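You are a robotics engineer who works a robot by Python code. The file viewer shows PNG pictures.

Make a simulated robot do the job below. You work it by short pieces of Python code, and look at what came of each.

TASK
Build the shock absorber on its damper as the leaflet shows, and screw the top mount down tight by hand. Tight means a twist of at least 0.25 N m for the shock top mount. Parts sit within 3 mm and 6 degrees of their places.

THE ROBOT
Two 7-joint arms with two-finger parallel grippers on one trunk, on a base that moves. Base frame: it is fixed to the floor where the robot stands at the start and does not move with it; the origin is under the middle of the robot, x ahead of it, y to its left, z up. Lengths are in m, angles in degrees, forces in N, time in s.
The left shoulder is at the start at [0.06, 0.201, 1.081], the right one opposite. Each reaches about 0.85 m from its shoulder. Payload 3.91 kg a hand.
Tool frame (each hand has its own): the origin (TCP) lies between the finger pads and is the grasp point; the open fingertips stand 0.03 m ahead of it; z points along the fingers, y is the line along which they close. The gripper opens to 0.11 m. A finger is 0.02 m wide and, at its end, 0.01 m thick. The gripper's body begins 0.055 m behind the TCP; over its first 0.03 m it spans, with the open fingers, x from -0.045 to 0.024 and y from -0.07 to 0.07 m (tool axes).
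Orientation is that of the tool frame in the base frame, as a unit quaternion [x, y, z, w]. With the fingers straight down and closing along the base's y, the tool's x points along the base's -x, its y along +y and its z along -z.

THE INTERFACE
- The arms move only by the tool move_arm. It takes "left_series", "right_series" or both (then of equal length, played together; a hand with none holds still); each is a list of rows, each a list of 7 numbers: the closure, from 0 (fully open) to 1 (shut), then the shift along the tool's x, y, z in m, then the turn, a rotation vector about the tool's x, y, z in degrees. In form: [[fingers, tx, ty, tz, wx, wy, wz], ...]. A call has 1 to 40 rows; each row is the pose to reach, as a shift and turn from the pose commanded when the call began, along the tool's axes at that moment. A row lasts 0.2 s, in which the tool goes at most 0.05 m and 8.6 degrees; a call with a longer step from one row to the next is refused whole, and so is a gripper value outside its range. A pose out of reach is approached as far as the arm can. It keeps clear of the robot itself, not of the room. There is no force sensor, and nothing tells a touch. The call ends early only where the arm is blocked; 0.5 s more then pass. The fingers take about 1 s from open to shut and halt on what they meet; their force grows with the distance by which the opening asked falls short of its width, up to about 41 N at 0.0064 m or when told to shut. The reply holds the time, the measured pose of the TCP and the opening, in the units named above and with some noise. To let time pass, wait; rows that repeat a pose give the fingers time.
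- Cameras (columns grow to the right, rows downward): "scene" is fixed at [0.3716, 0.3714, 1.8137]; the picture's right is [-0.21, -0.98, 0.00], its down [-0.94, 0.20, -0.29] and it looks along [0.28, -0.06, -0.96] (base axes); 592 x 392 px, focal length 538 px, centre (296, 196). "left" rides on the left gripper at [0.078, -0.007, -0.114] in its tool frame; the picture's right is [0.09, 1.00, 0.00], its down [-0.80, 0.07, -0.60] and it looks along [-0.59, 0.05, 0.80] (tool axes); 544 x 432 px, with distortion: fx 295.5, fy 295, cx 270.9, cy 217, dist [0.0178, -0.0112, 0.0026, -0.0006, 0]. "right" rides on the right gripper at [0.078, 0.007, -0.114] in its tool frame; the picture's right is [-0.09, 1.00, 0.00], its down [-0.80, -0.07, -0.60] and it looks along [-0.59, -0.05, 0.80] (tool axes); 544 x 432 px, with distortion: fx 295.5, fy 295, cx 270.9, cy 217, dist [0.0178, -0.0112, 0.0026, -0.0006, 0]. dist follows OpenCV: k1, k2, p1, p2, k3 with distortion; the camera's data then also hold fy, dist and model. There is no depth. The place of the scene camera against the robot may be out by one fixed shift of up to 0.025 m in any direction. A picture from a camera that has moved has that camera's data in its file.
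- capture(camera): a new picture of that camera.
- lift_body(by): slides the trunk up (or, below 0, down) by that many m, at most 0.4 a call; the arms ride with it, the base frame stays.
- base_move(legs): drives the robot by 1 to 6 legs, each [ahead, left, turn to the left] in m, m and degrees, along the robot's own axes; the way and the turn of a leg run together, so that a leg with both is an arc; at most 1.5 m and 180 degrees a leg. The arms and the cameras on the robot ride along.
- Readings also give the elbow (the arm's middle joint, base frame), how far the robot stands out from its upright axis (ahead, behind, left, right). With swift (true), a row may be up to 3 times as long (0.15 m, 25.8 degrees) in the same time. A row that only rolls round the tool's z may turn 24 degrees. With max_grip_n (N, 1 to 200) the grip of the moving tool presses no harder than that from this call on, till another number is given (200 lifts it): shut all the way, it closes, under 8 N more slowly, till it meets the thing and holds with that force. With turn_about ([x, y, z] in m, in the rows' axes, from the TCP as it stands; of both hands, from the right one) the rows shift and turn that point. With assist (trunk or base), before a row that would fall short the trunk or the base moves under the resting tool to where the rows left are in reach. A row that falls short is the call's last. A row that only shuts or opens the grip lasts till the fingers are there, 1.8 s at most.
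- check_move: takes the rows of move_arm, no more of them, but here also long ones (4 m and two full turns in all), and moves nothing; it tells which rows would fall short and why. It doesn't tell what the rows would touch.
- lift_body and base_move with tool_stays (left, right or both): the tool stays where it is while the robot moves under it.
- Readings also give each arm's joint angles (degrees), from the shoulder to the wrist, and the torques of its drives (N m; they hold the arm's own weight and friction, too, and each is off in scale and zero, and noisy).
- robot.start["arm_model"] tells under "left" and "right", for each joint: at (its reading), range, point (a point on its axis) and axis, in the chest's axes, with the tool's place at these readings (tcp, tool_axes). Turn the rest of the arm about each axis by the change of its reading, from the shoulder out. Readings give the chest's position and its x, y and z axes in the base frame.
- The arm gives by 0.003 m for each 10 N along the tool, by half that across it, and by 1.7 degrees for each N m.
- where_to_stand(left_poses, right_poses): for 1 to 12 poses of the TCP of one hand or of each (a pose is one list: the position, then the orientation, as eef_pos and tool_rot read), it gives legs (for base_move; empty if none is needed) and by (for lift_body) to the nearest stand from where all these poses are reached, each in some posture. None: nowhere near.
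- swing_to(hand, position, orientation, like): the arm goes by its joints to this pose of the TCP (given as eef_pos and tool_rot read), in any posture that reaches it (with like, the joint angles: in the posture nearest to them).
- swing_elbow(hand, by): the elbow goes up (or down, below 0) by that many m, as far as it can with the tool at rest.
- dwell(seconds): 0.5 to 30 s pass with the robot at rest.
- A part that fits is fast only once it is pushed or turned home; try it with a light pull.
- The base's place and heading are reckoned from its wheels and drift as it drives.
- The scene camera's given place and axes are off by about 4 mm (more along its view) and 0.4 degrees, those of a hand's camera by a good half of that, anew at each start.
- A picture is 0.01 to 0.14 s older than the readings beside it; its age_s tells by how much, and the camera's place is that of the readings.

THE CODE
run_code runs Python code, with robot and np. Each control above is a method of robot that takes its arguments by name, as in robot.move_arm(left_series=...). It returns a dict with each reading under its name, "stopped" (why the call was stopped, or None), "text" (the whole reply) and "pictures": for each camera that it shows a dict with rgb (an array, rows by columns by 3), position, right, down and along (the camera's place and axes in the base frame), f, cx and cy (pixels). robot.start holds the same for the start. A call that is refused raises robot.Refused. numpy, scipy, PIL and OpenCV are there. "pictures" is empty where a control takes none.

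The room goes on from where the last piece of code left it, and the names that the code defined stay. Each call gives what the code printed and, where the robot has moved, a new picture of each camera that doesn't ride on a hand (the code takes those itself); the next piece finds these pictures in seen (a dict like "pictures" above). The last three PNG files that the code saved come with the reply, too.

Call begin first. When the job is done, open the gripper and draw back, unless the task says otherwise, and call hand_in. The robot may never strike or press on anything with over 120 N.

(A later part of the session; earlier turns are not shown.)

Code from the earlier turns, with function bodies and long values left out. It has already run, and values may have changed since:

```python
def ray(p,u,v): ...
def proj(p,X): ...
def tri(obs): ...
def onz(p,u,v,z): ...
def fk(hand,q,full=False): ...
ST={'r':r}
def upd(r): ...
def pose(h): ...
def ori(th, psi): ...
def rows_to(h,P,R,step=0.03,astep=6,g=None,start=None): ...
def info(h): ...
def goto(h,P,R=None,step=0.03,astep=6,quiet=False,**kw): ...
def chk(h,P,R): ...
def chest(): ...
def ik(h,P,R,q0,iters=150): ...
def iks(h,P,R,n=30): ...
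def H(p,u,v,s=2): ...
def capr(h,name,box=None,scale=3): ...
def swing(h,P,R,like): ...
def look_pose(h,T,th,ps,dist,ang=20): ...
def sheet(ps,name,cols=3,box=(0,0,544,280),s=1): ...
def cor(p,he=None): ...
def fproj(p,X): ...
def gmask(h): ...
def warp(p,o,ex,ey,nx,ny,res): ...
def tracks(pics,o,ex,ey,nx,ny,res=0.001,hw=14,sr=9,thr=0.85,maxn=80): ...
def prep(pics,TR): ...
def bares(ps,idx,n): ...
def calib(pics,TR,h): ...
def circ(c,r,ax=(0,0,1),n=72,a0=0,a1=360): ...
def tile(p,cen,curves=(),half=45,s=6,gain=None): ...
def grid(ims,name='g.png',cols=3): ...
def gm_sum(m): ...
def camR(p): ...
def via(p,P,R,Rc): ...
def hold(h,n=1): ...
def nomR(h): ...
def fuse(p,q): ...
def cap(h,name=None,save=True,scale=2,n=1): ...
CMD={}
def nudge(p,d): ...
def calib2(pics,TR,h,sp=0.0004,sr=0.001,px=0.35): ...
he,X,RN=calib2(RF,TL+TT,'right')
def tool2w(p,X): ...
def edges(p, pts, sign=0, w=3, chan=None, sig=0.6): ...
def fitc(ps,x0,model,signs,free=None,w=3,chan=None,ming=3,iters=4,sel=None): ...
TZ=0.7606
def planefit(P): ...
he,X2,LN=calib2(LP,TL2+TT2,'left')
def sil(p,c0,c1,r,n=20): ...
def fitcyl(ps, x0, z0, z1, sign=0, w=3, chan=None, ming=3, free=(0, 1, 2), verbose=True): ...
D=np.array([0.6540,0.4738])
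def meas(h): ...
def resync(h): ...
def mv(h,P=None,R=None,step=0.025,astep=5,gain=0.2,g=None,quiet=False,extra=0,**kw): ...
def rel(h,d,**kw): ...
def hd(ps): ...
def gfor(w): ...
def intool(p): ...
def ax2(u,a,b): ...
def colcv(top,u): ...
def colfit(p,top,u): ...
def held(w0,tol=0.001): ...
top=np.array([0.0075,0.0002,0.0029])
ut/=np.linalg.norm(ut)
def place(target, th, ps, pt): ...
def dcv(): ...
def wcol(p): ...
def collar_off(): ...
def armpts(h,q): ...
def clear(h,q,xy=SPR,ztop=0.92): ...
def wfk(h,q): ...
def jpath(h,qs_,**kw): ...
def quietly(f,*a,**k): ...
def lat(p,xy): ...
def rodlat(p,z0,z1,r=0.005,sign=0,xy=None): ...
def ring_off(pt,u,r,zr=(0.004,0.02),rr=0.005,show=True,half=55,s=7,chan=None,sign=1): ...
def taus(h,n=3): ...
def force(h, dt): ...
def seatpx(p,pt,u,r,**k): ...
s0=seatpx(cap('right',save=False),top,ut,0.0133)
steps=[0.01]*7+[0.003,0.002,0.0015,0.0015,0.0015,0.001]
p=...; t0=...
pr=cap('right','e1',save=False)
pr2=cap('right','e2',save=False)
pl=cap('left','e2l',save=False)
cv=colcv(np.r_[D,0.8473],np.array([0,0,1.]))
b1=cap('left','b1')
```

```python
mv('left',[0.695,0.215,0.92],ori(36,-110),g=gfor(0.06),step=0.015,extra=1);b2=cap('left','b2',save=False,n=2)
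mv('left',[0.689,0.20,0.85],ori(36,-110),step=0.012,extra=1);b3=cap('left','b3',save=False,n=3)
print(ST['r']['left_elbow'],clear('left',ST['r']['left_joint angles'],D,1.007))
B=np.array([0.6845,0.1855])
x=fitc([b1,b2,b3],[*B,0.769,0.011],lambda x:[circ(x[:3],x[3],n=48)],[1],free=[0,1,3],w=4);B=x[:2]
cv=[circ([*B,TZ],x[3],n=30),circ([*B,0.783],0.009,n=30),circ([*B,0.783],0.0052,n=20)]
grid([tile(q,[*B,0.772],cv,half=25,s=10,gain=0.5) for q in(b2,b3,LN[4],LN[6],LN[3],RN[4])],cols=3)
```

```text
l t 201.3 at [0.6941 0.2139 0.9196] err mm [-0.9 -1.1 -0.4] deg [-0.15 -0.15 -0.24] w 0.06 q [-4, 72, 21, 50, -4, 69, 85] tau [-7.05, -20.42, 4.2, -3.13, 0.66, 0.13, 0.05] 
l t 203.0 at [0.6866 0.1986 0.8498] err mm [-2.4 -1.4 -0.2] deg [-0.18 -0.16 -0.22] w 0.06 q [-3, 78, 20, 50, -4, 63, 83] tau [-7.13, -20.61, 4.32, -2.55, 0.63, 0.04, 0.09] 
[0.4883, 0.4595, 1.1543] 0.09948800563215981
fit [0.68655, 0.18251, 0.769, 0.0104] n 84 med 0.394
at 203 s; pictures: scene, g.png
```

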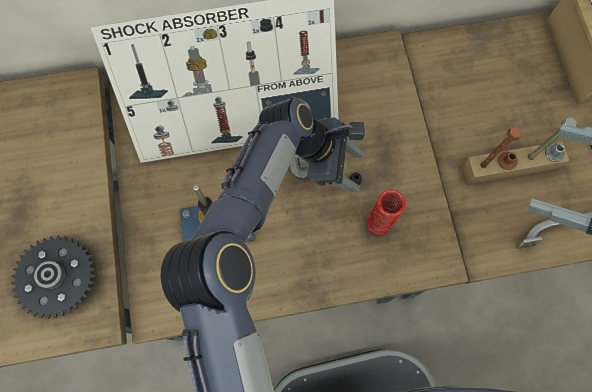

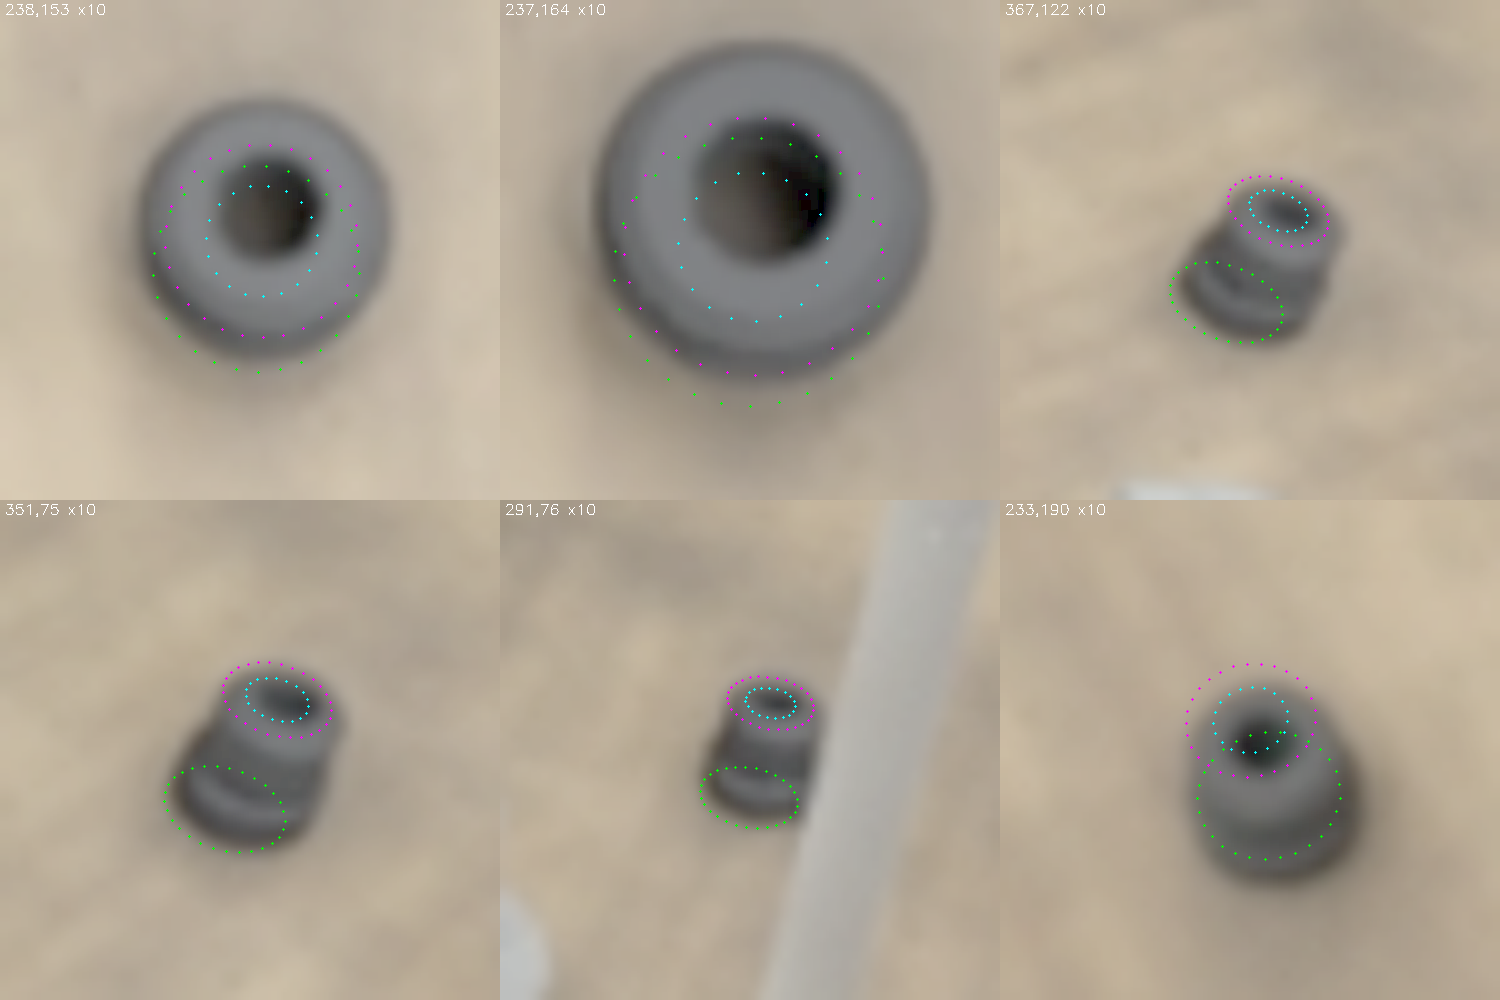

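```python
print(onz(cor(b3),263.2,182.5,0.782),onz(cor(b2),264.2,173.3,0.782))
B=onz(cor(b3),263.2,182.5,0.782)[:2]
x=fitc([b1,b2,b3],[*B,0.768,0.0125],lambda x:[circ(x[:3],x[3],n=48)],[1],free=[0,1,3],w=3);B=x[:2]
xb=fitc([b2,b3],[*B,0.782,0.0052],lambda x:[circ(x[:3],x[3],n=36)],[1],free=[0,1,3],w=2)
cv=[circ([*B,TZ],x[3],n=30),circ([*B,0.782],0.009,n=30),circ([*B,0.782],0.0052,n=20),circ([*B,0.7705],x[3],n=30)]
grid([tile(q,[*B,0.772],cv,half=25,s=10,gain=0.5) for q in(b2,b3,LN[4],LN[6],LN[3],RN[4])],cols=3)
```

```text
[0.6845 0.1789 0.782 ] [0.6851 0.1795 0.782 ]
fit [0.68492, 0.17913, 0.768, 0.01285] n 144 med 0.364
fit [0.68464, 0.17902, 0.782, 0.00523] n 72 med 0.201
at 203 s; pictures: g.png
```

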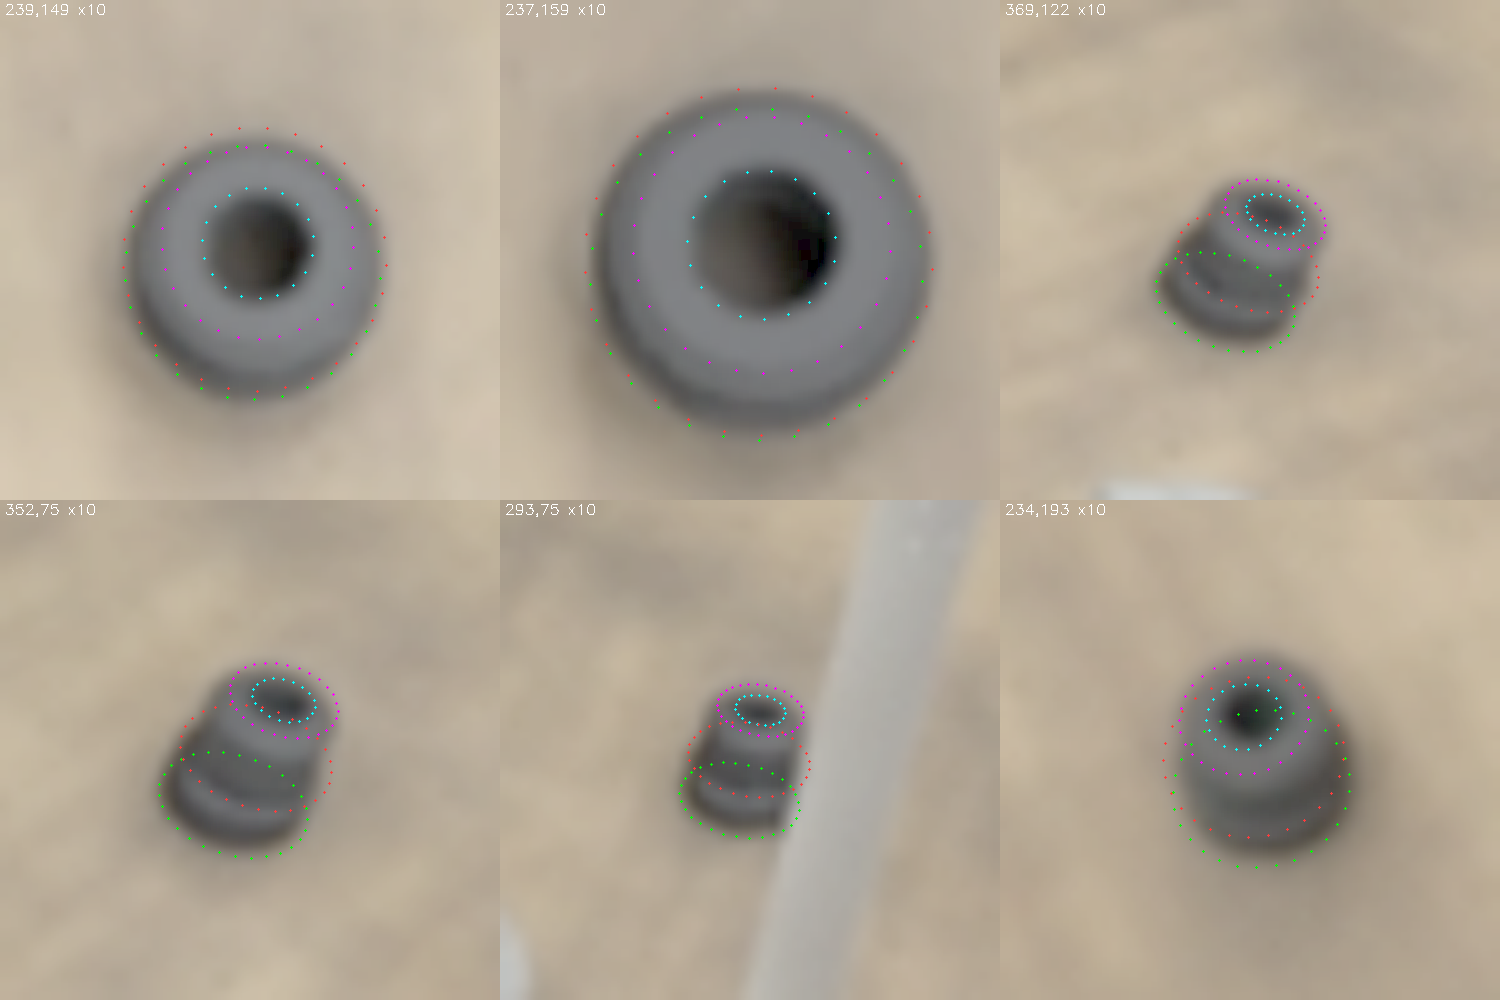

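```python
B=np.array([0.6848,0.1791]);BH=0.022
Rg=ori(25,-110);Pg=np.r_[B,TZ+0.0328]-0.008*hd(-110)
mv('left',Pg+[0,0,0.045],Rg,g=gfor(0.045),step=0.012,gain=0.5,extra=1)
mv('left',Pg+[0,0,0.025],Rg,step=0.008,gain=0.5,extra=1)
p=cap('left',save=False);x=fitc([p],[*B,0.768,0.0127],lambda x:[circ(x[:3],x[3],n=48)],[1],free=[0,1,3],w=3)
mv('left',Pg+[0,0,0.008],Rg,step=0.006,gain=0.4,extra=1)
t0=taus('left')
p=cap('left',save=False);x=fitc([p],[*B,0.768,0.0127],lambda x:[circ(x[:3],x[3],n=48)],[1],free=[0,1,3],w=3)
print('in tool',p['tcp'][1].T@(x[:3]-p['tcp'][0]))
for dz in(0.003,0.0):
    mv('left',Pg+[0,0,dz],Rg,step=0.003,gain=0,extra=1);print(force('left',taus('left')-t0).round(1))
p=cap('left','b4');x=fitc([p],[*B,0.768,0.0127],lambda x:[circ(x[:3],x[3],n=48)],[1],free=[0,1,3],w=3)
print('in tool',p['tcp'][1].T@(x[:3]-p['tcp'][0]))
```

```text
l t 204.1 at [0.6876 0.1872 0.8385] err mm [0.1 0.6 0.1] deg [ 0.13  0.03 -0.1 ] w 0.0449 q [-10, 78, 14, 49, -9, 60, 90] tau [-7.55, -19.78, 3.98, -3.58, 0.5, 0.13, 0.1] 
l t 205.1 at [0.6875 0.1845 0.8197] err mm [ 0.  -2.2  1.3] deg [ 0.03  0.21 -0.14] w 0.0449 q [-9, 81, 14, 48, -10, 60, 90] tau [-7.49, -20.42, 3.51, -3.06, 0.51, -0.03, 0.09] 
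fit [0.68461, 0.17863, 0.768, 0.01298] n 47 med 0.091
l t 206.0 at [0.6885 0.1871 0.8011] err mm [ 1.   0.5 -0.3] deg [ 0.04  0.22 -0.12] w 0.0449 q [-9, 83, 14, 47, -10, 59, 89] tau [-7.23, -21.28, 3.55, -3.1, 0.46, -0.01, 0.04] 
fit [0.68555, 0.17874, 0.768, 0.01295] n 48 med 0.106
in tool [-0.0063  0.0007  0.0342]
l t 207.9 at [0.6882 0.1868 0.7956] err mm [ 0.6  0.2 -0.8] deg [-0.07 -0.27 -0.05] w 0.0449 q [-9, 83, 14, 47, -10, 58, 88] tau [-7.56, -20.7, 3.46, -3.09, 0.36, 0.06, 0.06] 
[0.1 0.1 0.4]
l t 209.5 at [0.6888 0.1876 0.7938] err mm [1.3 1.  0.4] deg [-0.08 -0.28 -0.05] w 0.0449 q [-9, 83, 14, 47, -10, 58, 88] tau [-7.12, -20.2, 3.68, -3.15, 0.46, -0.03, 0.06] 
[-0.1  0.3  0.6]
fit [0.68536, 0.17934, 0.768, 0.01295] n 48 med 0.097
in tool [-0.0029  0.0004  0.0271]
at 211 s; pictures: scene, b4.png
```

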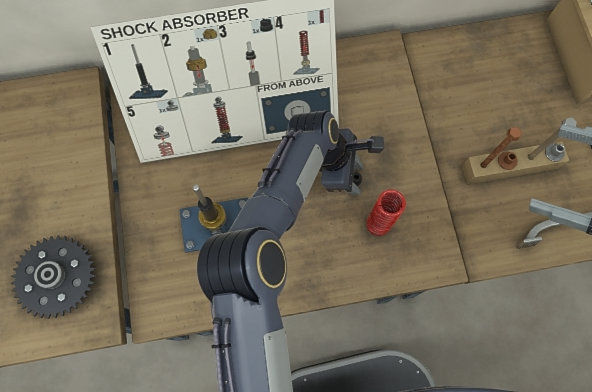

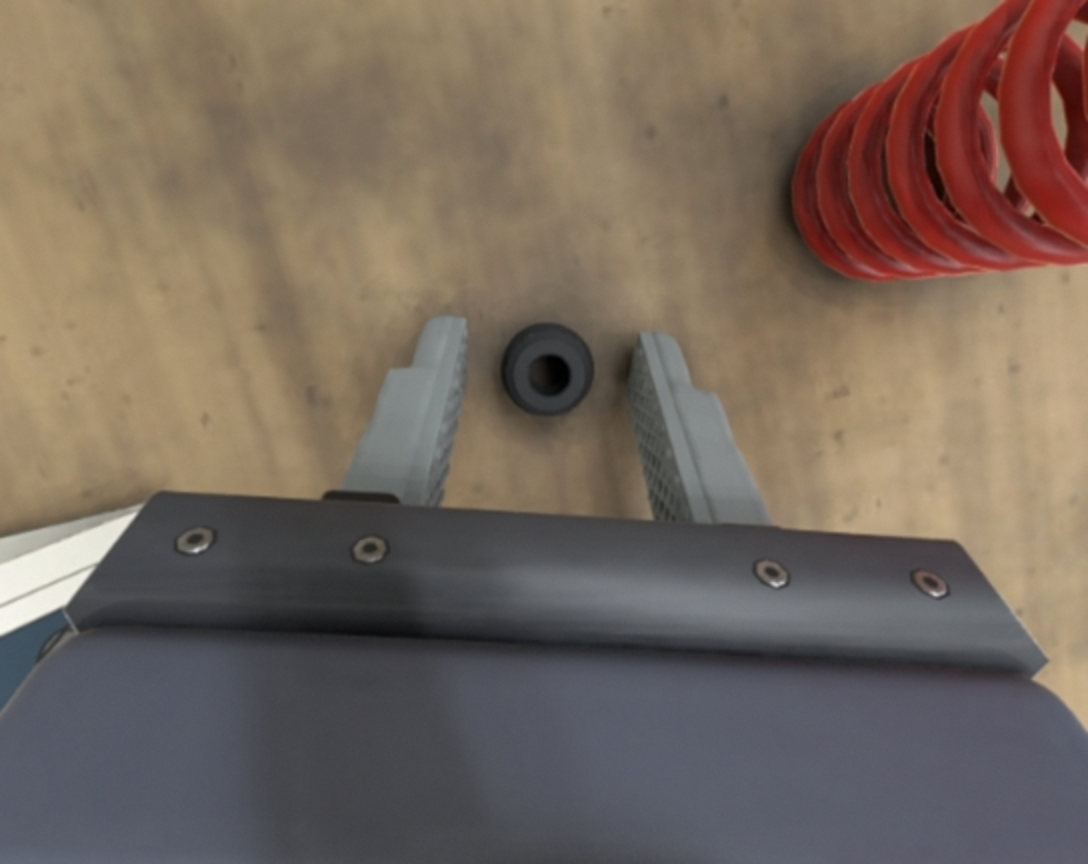

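```python
rel('left',0.002*hd(-110)+[0,0,-0.0008],gain=0,extra=1);print(force('left',taus('left')-t0).round(1))
mv('left',g=gfor(0.032),extra=1,gain=0)
r=mv('left',g=1.0,extra=5,gain=0,max_grip_n=15);wb=r['left_gripper_width']
seq=[cap('left',save=False,n=2)]
ub=seq[0]['tcp'][1].T@[0,0,1]
xb=fitc([seq[0]],[*B,TZ+BH,0.0052],lambda x:[circ(x[:3],x[3],n=36)],[1],free=[0,1,3],w=3)
btop=seq[0]['tcp'][1].T@(xb[:3]-seq[0]['tcp'][0]);print(ub,btop)
rel('left',[0,0,0.004],step=0.002,gain=0,extra=1);seq.append(cap('left',save=False))
upd(robot.dwell(seconds=2));seq.append(cap('left',save=False))
rel('left',[0,0,0.012],step=0.006,gain=0,extra=1);seq.append(cap('left',save=False))
for q in seq: print(seatpx(q,btop,ub,0.0052))
def bcv(t,u): return [circ(t,0.0053,u,n=20),circ(t-0.014*u,0.0128,u,n=40)]
grid([tile(intool(t),btop,bcv(btop,ub),half=(45,40),s=6,gain=0.6) for t in seq],cols=2)
```

```text
l t 211.0 at [0.6874 0.1858 0.7927] err mm [0.5 1.  0.1] deg [-0.05 -0.26 -0.08] w 0.0449 q [-9, 83, 14, 48, -10, 57, 88] tau [-7.66, -19.81, 3.38, -3.23, 0.45, 0.0, 0.12] 
[-0.1  0.5  0.9]
l t 213.0 at [0.6881 0.1853 0.7926] err mm [1.2 0.6 0. ] deg [ 0.04 -0.19 -0.08] w 0.0315 q [-9, 84, 14, 47, -10, 57, 88] tau [-7.29, -20.4, 3.76, -3.05, 0.45, 0.08, 0.09] 
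l t 215.0 at [0.6876 0.1858 0.7928] err mm [0.8 1.1 0.2] deg [-0.25 -0.29 -0.04] w 0.025 q [-9, 84, 14, 47, -10, 57, 88] tau [-7.35, -19.05, 3.59, -2.53, 0.41, 0.01, 0.08] 
fit [0.68478, 0.17909, 0.7826, 0.00531] n 36 med 0.1
[ 0.4247 -0.0062 -0.9053] [0.0023 0.0004 0.0124]
l t 215.9 at [0.6865 0.1856 0.7958] err mm [-0.3  0.8 -0.8] deg [-0.32 -0.3  -0.13] w 0.025 q [-9, 83, 14, 48, -10, 57, 88] tau [-7.39, -20.41, 3.94, -3.38, 0.47, 0.09, 0.07] 
l t 218.8 at [0.6867 0.1852 0.8084] err mm [-0.1  0.4 -0.2] deg [-0.41 -0.36 -0.01] w 0.025 q [-9, 81, 14, 49, -10, 58, 89] tau [-7.63, -20.17, 3.8, -3.0, 0.47, 0.13, 0.11] 
[274.4403 190.78  ]
[274.5896 190.8223]
[274.5638 190.8133]
[274.5344 190.3319]
at 219 s; pictures: scene, g.png
```

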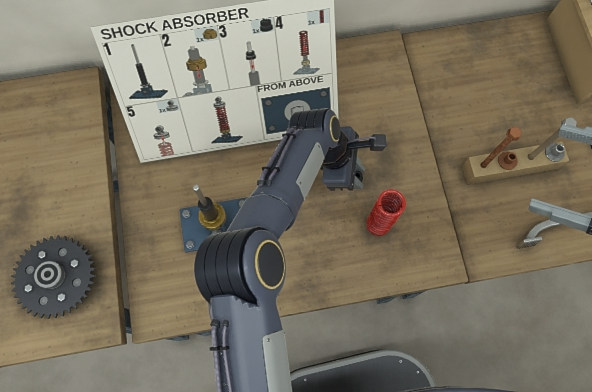

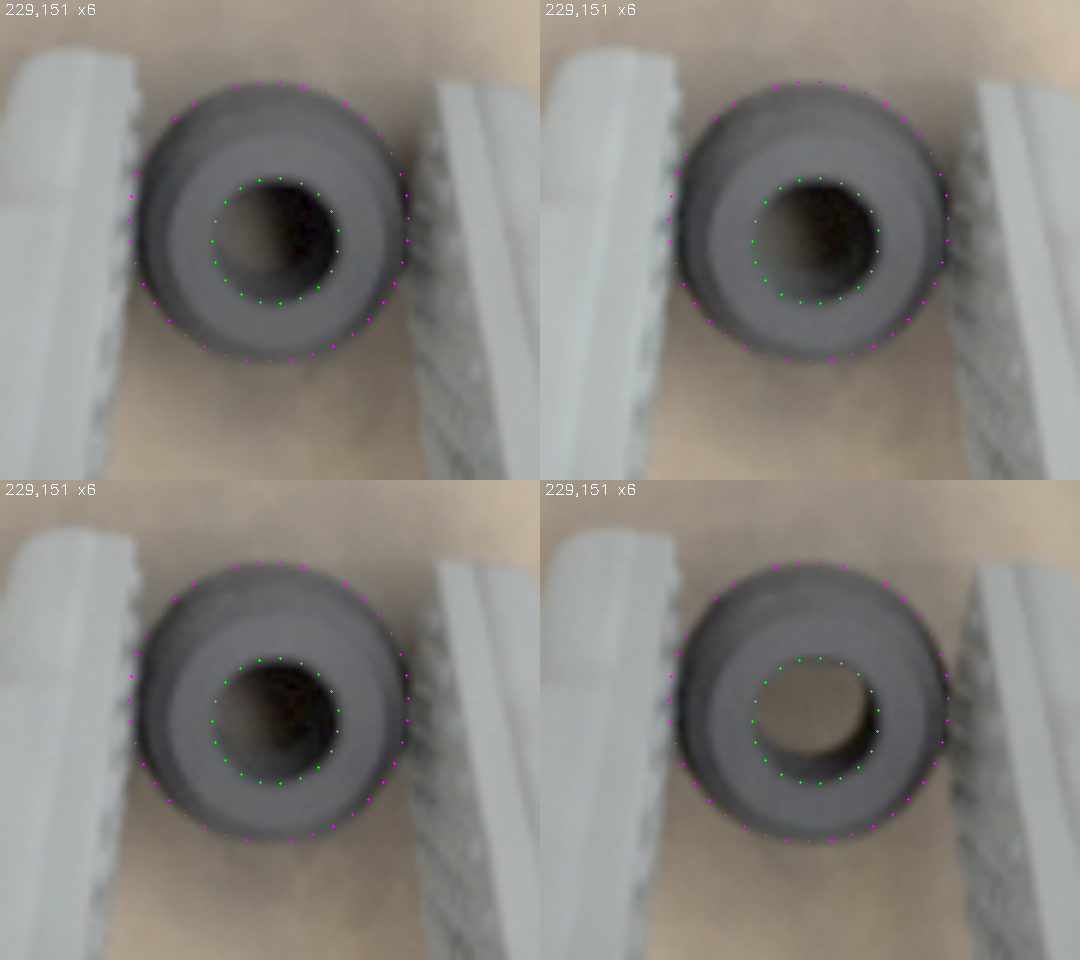

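```python
def heldL(w0,tol=0.001): return abs(ST['r']['left_gripper_width']-w0)<tol
ub=np.array([0.4226,0,-0.9063]);btop=np.array([0.0023,0.0002,0.0124])
rel('left',[0,0,0.04],step=0.008)
if heldL(wb): mv('left',[0.68,0.25,1.0],step=0.012)
if heldL(wb): mv('left',[0.66,0.36,1.09],ori(25,-100),step=0.012,astep=2)
if heldL(wb):
    P,R=place([*D,1.007+BH+0.035],25,-90,btop);mv('left',P,R,step=0.012,astep=2,gain=0.4)
    mv('right',[0.55,0.22,1.08],ori(75,60))
    mv('right',[0.595,0.36,1.02],ori(80,60))
    P,R=place([*D,1.007+BH+0.010],25,-90,btop);mv('left',P,R,step=0.006,gain=0.4,extra=1)
pl=cap('left',save=False,n=2);pr=cap('right','f1',n=2)
print(seatpx(pl,btop,ub,0.0052))
P,R=pl['tcp'];T=P+R@btop
cv=[circ([*D,1.0068],0.0048,n=20)]+bcv(T,R@ub)
grid([tile(pl,T,cv,half=(40,40),s=9,gain=0.6),tile(pr,T-[0,0,0.02],cv,half=(40,40),s=9,gain=0.6)],cols=2)
```

```text
l t 220.4 at [0.6869 0.1855 0.849 ] err mm [0.  0.8 0.4] deg [-0.34 -0.32 -0.01] w 0.025 q [-10, 77, 14, 51, -9, 60, 90] tau [-7.41, -20.06, 3.8, -3.59, 0.5, 0.1, 0.09] 
l t 223.6 at [0.6786 0.2508 1.0003] err mm [-1.4  0.8  0.3] deg [-0.32 -0.26 -0.07] w 0.025 q [-8, 58, 16, 57, -7, 73, 91] tau [-6.99, -18.44, 3.81, -3.93, 0.54, 0.08, 0.09] 
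l t 226.8 at [0.6594 0.3606 1.09  ] err mm [-0.6  0.6 -0. ] deg [-0.1  -0.11  0.26] w 0.025 q [0, 41, 15, 64, -5, 79, 94] tau [-6.35, -15.79, 3.83, -4.47, 0.51, 0.04, 0.09] 
l t 229.4 at [0.6526 0.4821 1.0729] err mm [-1.6  1.  -1.3] deg [ 0.12 -0.15  0.37] w 0.025 q [12, 35, 11, 69, -2, 77, 88] tau [-5.85, -16.3, 3.41, -4.18, 0.54, 0.1, 0.12] 
r t 232.1 at [0.5511 0.2201 1.0803] err mm [1.1 0.1 0.3] deg [ 0.22  0.06 -0.07] w 0.1103 q [-10, 22, -8, 126, 105, 46, 26] tau [-0.87, -8.47, 2.57, -3.35, 0.38, 0.68, 0.03] 
r t 234.3 at [0.5935 0.3607 1.0192] err mm [-1.5  0.7 -0.8] deg [-0.31 -0.07  0.19] w 0.1103 q [-21, 48, -2, 113, 135, 50, 4] tau [-1.83, -12.69, 3.21, -3.14, -0.01, 0.76, 0.01] 
l t 236.0 at [0.6531 0.4812 1.0492] err mm [-1.1  0.  -0.1] deg [ 0.04 -0.13 -0.13] w 0.025 q [14, 36, 13, 70, -3, 74, 87] tau [-5.68, -16.6, 3.79, -4.07, 0.59, -0.01, 0.14] 
[274.8388 190.4774]
at 236 s; pictures: scene, f1.png, g.png
```

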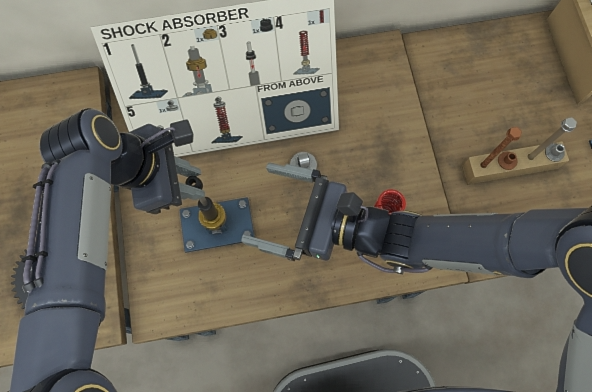

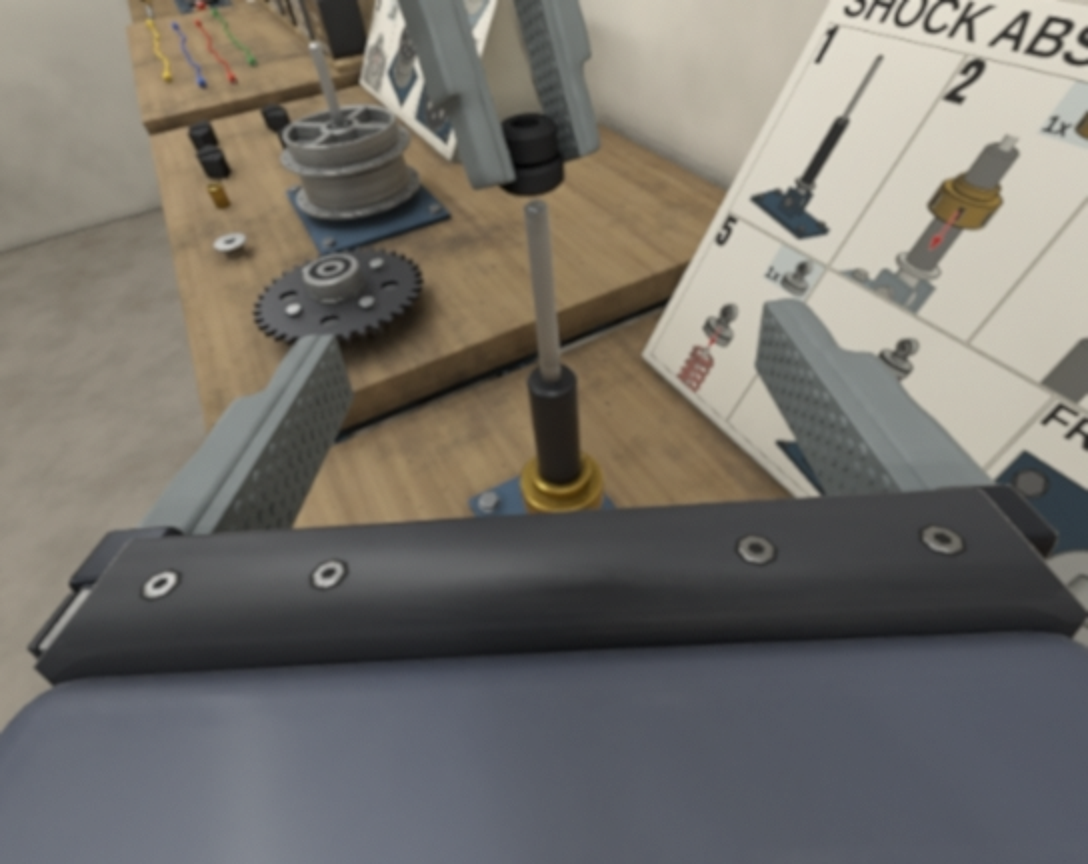

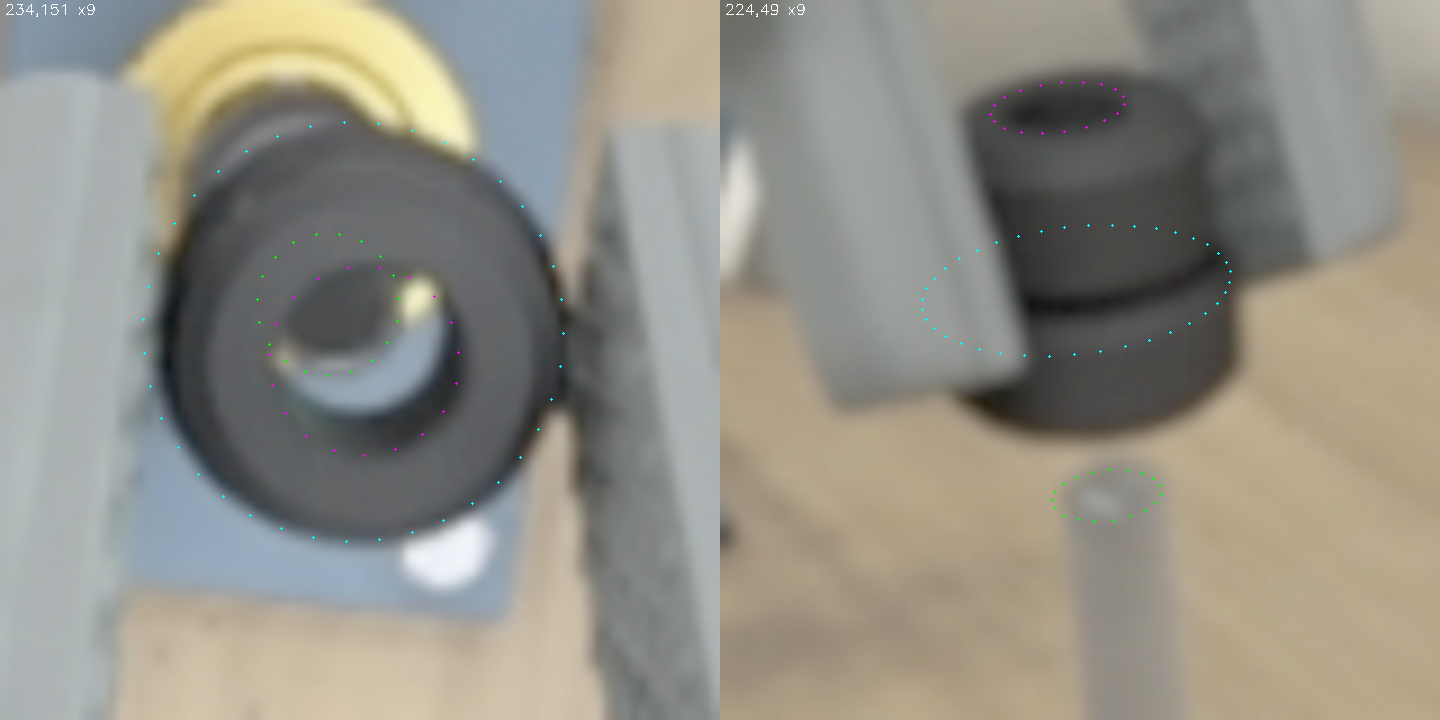

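```python
print('model off',(T[:2]-D)*1000,T[2])
def bump_look():
    pl=cap('left',save=False,n=3);pr=cap('right',save=False,n=3)
    P,R=pl['tcp'];T=P+R@btop;u=R@ub
    print('model off',((T[:2]-D)*1000).round(2),'gap',round((T[2]-BH-1.007)*1000,1),'tilt',np.degrees(u[:2]).round(2))
    ax=T-u*(T[2]-1.0062)/u[2]
    cv=[circ(ax,0.005,n=20),circ(T-BH*u,0.0053,u,n=24),circ(T,0.0053,u,n=24)]
    grid([tile(pl,T,cv,half=(18,18),s=20,gain=0.6),tile(pl,T,[],half=(18,18),s=20,gain=0.6)],cols=2)
    grid([tile(pr,T-[0,0,0.02],[],half=(36,36),s=10,gain=0.6)],'g2.png',cols=1)
    return pl,pr
rel('left',[D[0]-T[0],D[1]-T[1],-0.006],step=0.003,gain=0,extra=2)
pl,pr=bump_look()
```

```text
model off [-1.0576  0.0422] 1.0389252007533465
l t 237.7 at [0.6544 0.4808 1.0433] err mm [-0.4 -0.3  0. ] deg [0.03 0.01 0.03] w 0.025 q [14, 37, 13, 71, -3, 73, 87] tau [-6.15, -16.65, 3.81, -4.03, 0.51, 0.01, 0.13] 
model off [ 0.22 -0.29] gap 4.0 tilt [-0.05 -0.04]
at 238 s; pictures: scene, g.png, g2.png
```

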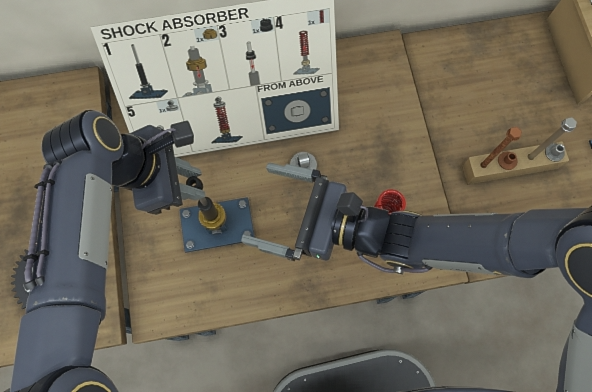

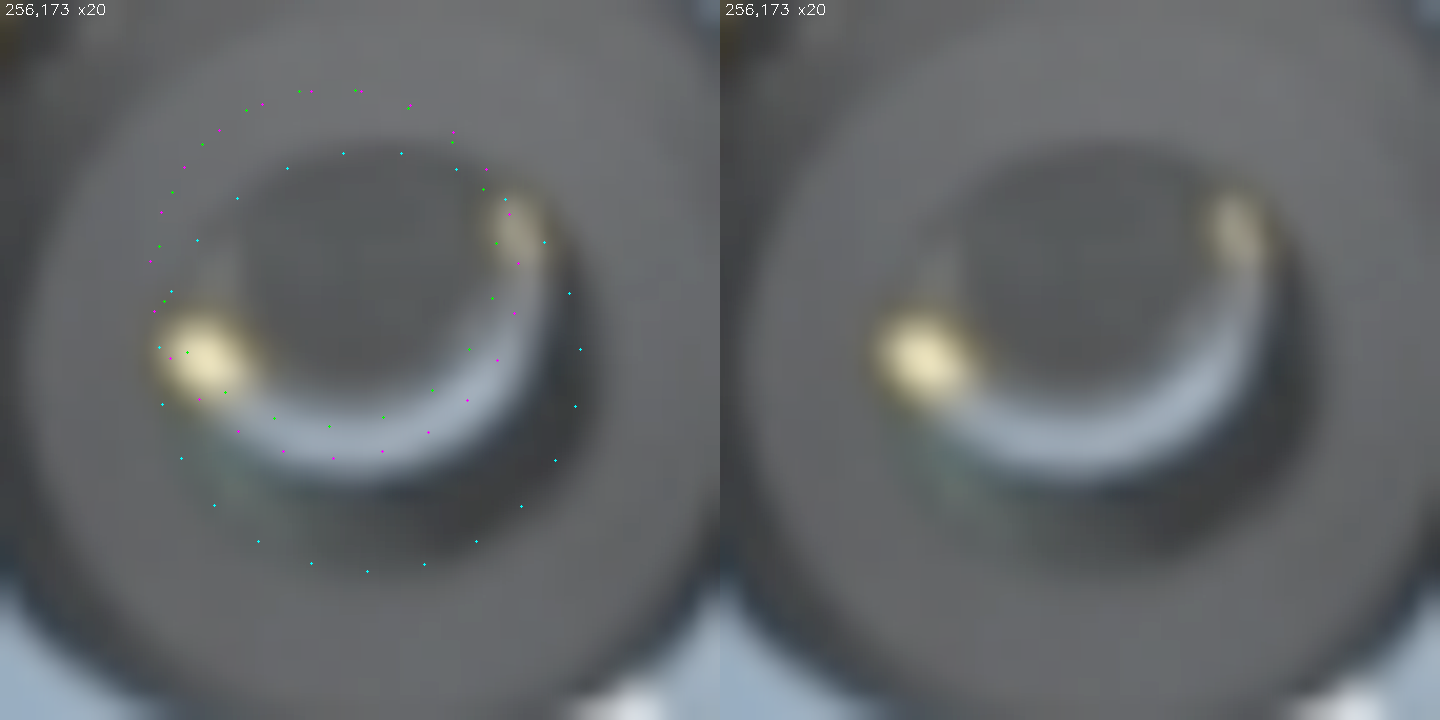

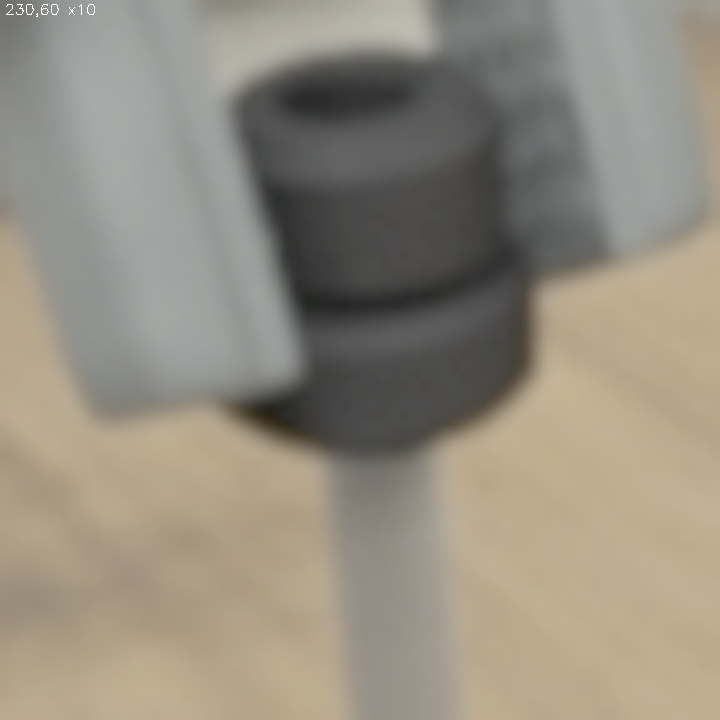

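```python
rel('left',[-0.0004,0,-0.001],gain=0,extra=1,quiet=True)
t0=taus('left',4);s0=seatpx(cap('left',save=False),btop,ub,0.0054)
for dz in (0.0015,0.0015,0.0015,0.0015,0.002,0.003,0.004):
    r=rel('left',[0,0,-dz],gain=0,step=0.002,quiet=True,extra=1);p=cap('left',save=False)
    F=force('left',taus('left',3)-t0);s=seatpx(p,btop,ub,0.0054)-s0
    print(p['tcp'][0],CMD['left'][0][2].round(4),'F',F.round(1),'seat',s.round(2),r['left_gripper_width'])
    if np.linalg.norm(F)>4 or np.linalg.norm(s)>2 or r['stopped']:break
pl,pr=bump_look()
```

```text
[0.654  0.4797 1.0404] 1.0407 F [-0.2  0.2  0.2] seat [ 0.08 -0.13] 0.025
[0.6538 0.4798 1.0398] 1.0392 F [-0.2  0.4  0.3] seat [-0.11 -0.08] 0.025
[0.654  0.4796 1.0392] 1.0377 F [-0.1  0.5  3.8] seat [-0.02 -0.12] 0.025
[0.6543 0.48   1.0389] 1.0362 F [-0.5  0.9  5.9] seat [ 0.06 -0.16] 0.025
model off [-0.17 -1.19] gap -0.1 tilt [-0.17 -0.02]
at 246 s; pictures: scene, g.png, g2.png
```

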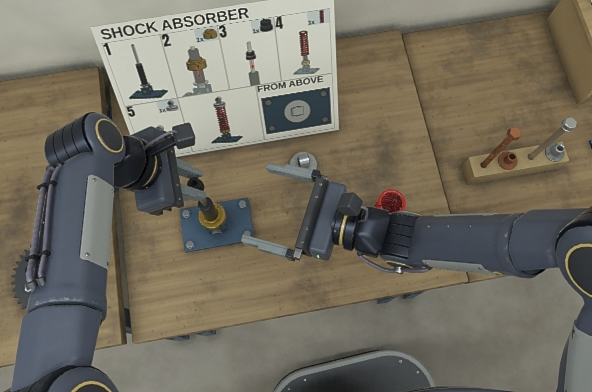

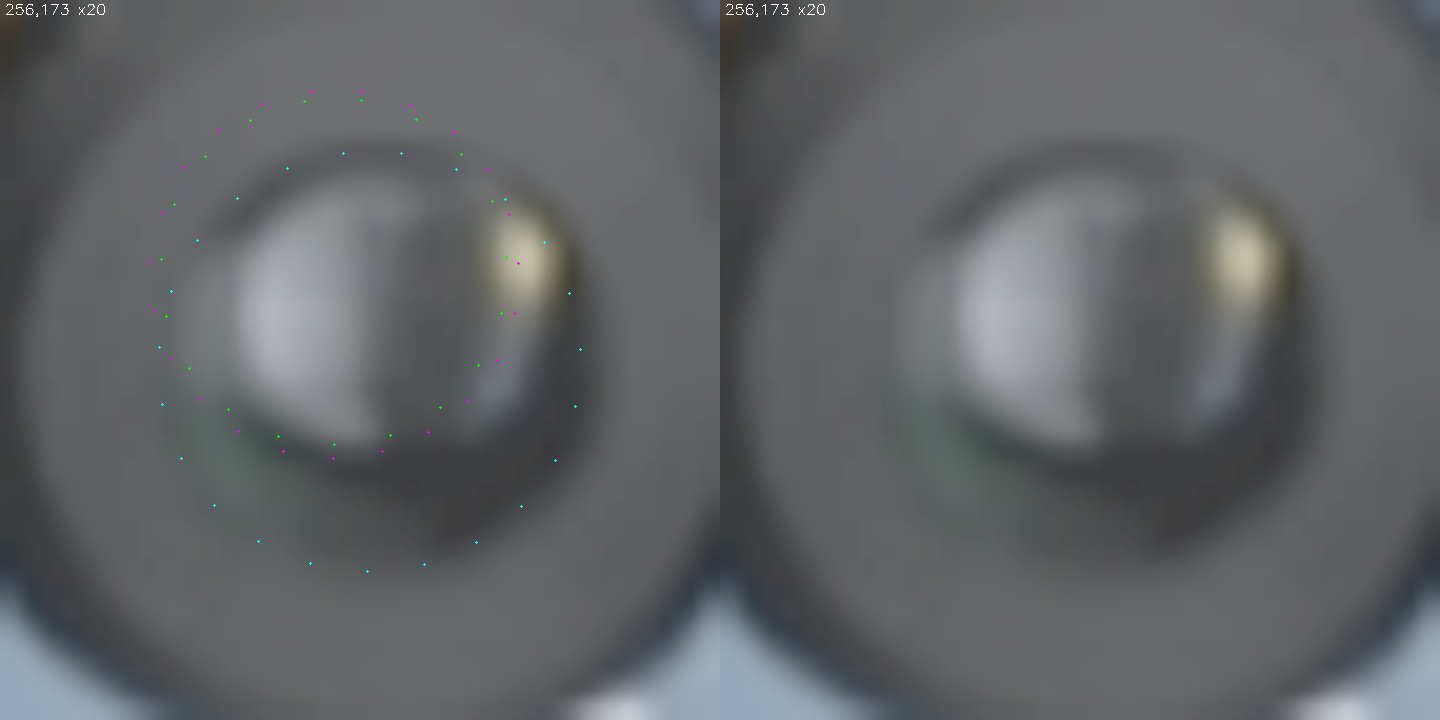

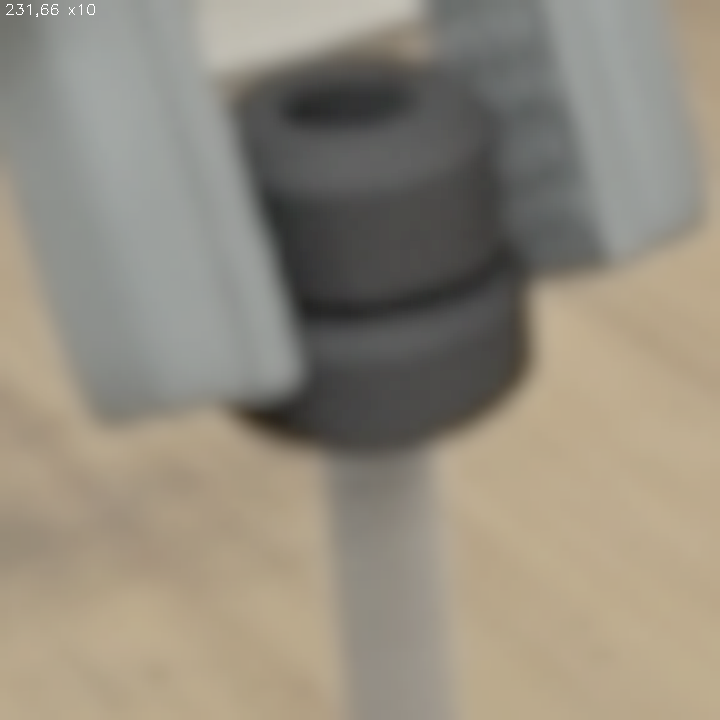

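```python
rel('left',[0,0,0.0035],gain=0,step=0.002,extra=1)
rel('left',[-0.0001,0.0008,0],gain=0,extra=2)
print(force('left',taus('left',3)-t0).round(1))
pl,pr=bump_look()
```

```text
l t 246.8 at [0.6535 0.4805 1.0389] err mm [-1.  -0.6 -0.9] deg [0.08 0.02 0.07] w 0.025 q [14, 37, 13, 71, -3, 73, 87] tau [-5.82, -16.77, 3.77, -3.73, 0.54, 0.03, 0.1] 
l t 247.6 at [0.6541 0.4816 1.0392] err mm [-0.2 -0.3 -0.6] deg [ 0.01 -0.05  0.1 ] w 0.025 q [14, 37, 13, 71, -3, 73, 87] tau [-5.88, -16.81, 3.69, -3.91, 0.54, 0.11, 0.14] 
[-0.   0.2  0.1]
model off [-0.14  0.36] gap 0.1 tilt [-0.1  -0.02]
at 249 s; pictures: scene, g.png, g2.png
```

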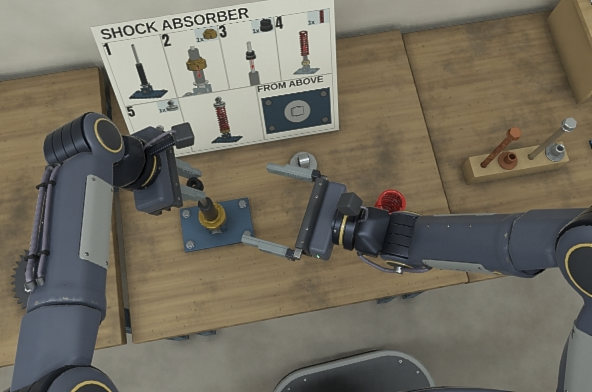

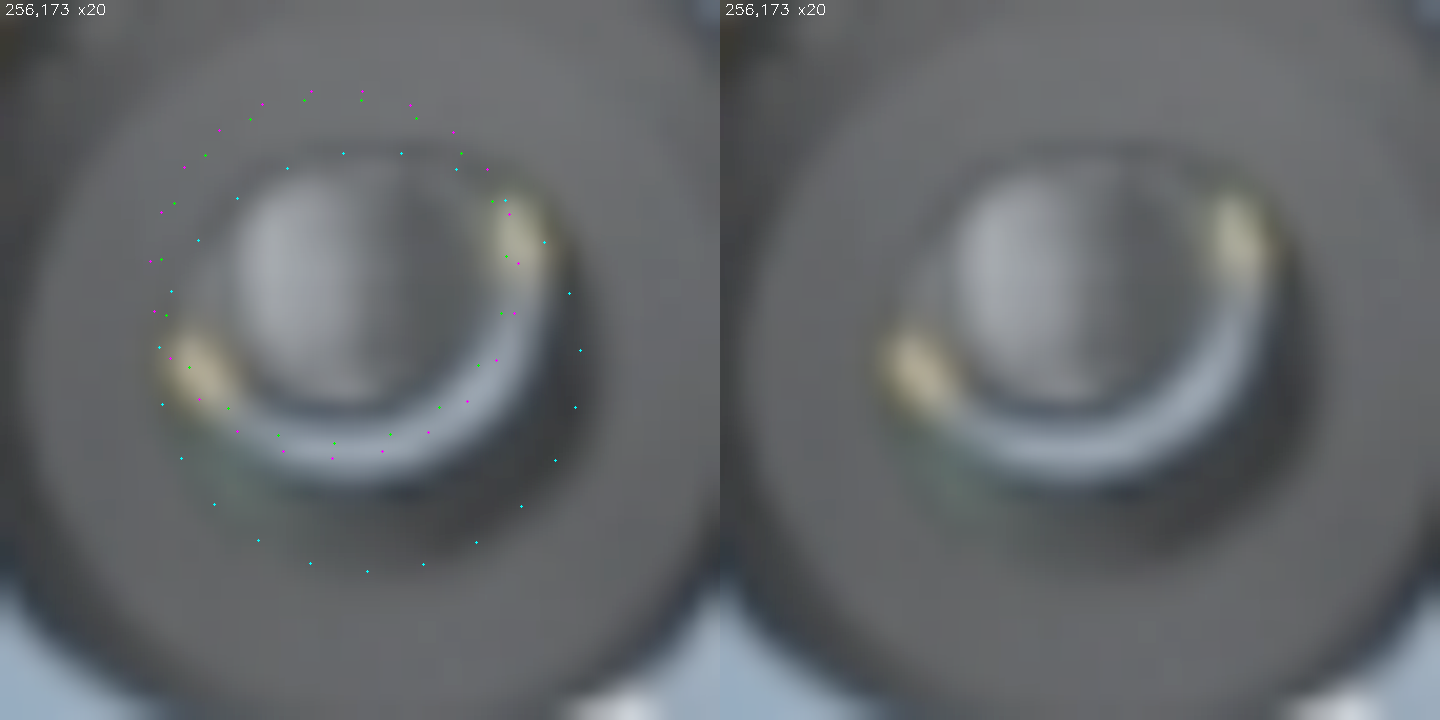

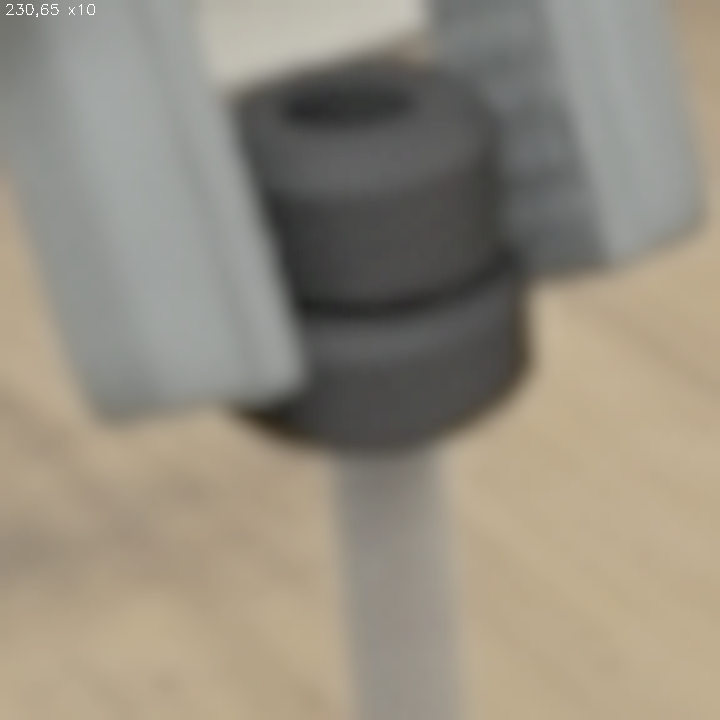

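```python
rel('left',[0,-0.0003,0],gain=0,extra=1,quiet=True)
for dz in (0.001,0.001,0.0015,0.002,0.003,0.004):
    r=rel('left',[0,0,-dz],gain=0,step=0.002,quiet=True,extra=1);p=cap('left',save=False)
    F=force('left',taus('left',3)-t0);s=seatpx(p,btop,ub,0.0054)-s0
    print(p['tcp'][0],CMD['left'][0][2].round(4),'F',F.round(1),'seat',s.round(2),r['left_gripper_width'])
    if np.linalg.norm(F)>3 or np.linalg.norm(s)>2 or r['stopped']:break
pl,pr=bump_look()
```

```text
[0.6538 0.4814 1.0393] 1.0387 F [-0.   0.2  0.2] seat [-0.26 -0.33] 0.025
[0.6538 0.4809 1.0391] 1.0377 F [ 0.2 -0.1  0.5] seat [-0.41 -0.28] 0.025
[0.6539 0.4812 1.0366] 1.0362 F [0.3 0.1 0.3] seat [-0.27 -0.33] 0.025
[0.6538 0.4807 1.0341] 1.0342 F [1.3 1.7 1. ] seat [-0.19 -0.27] 0.025
[0.6536 0.4805 1.0324] 1.0312 F [0.4 0.7 0.8] seat [-0.2  -0.19] 0.025
[0.6545 0.4803 1.0276] 1.0272 F [0.4 0.4 0.2] seat [-0.03 -0.22] 0.025
model off [ 0.13 -0.74] gap -11.8 tilt [-0.01 -0.03]
at 259 s; pictures: scene, g.png, g2.png
```

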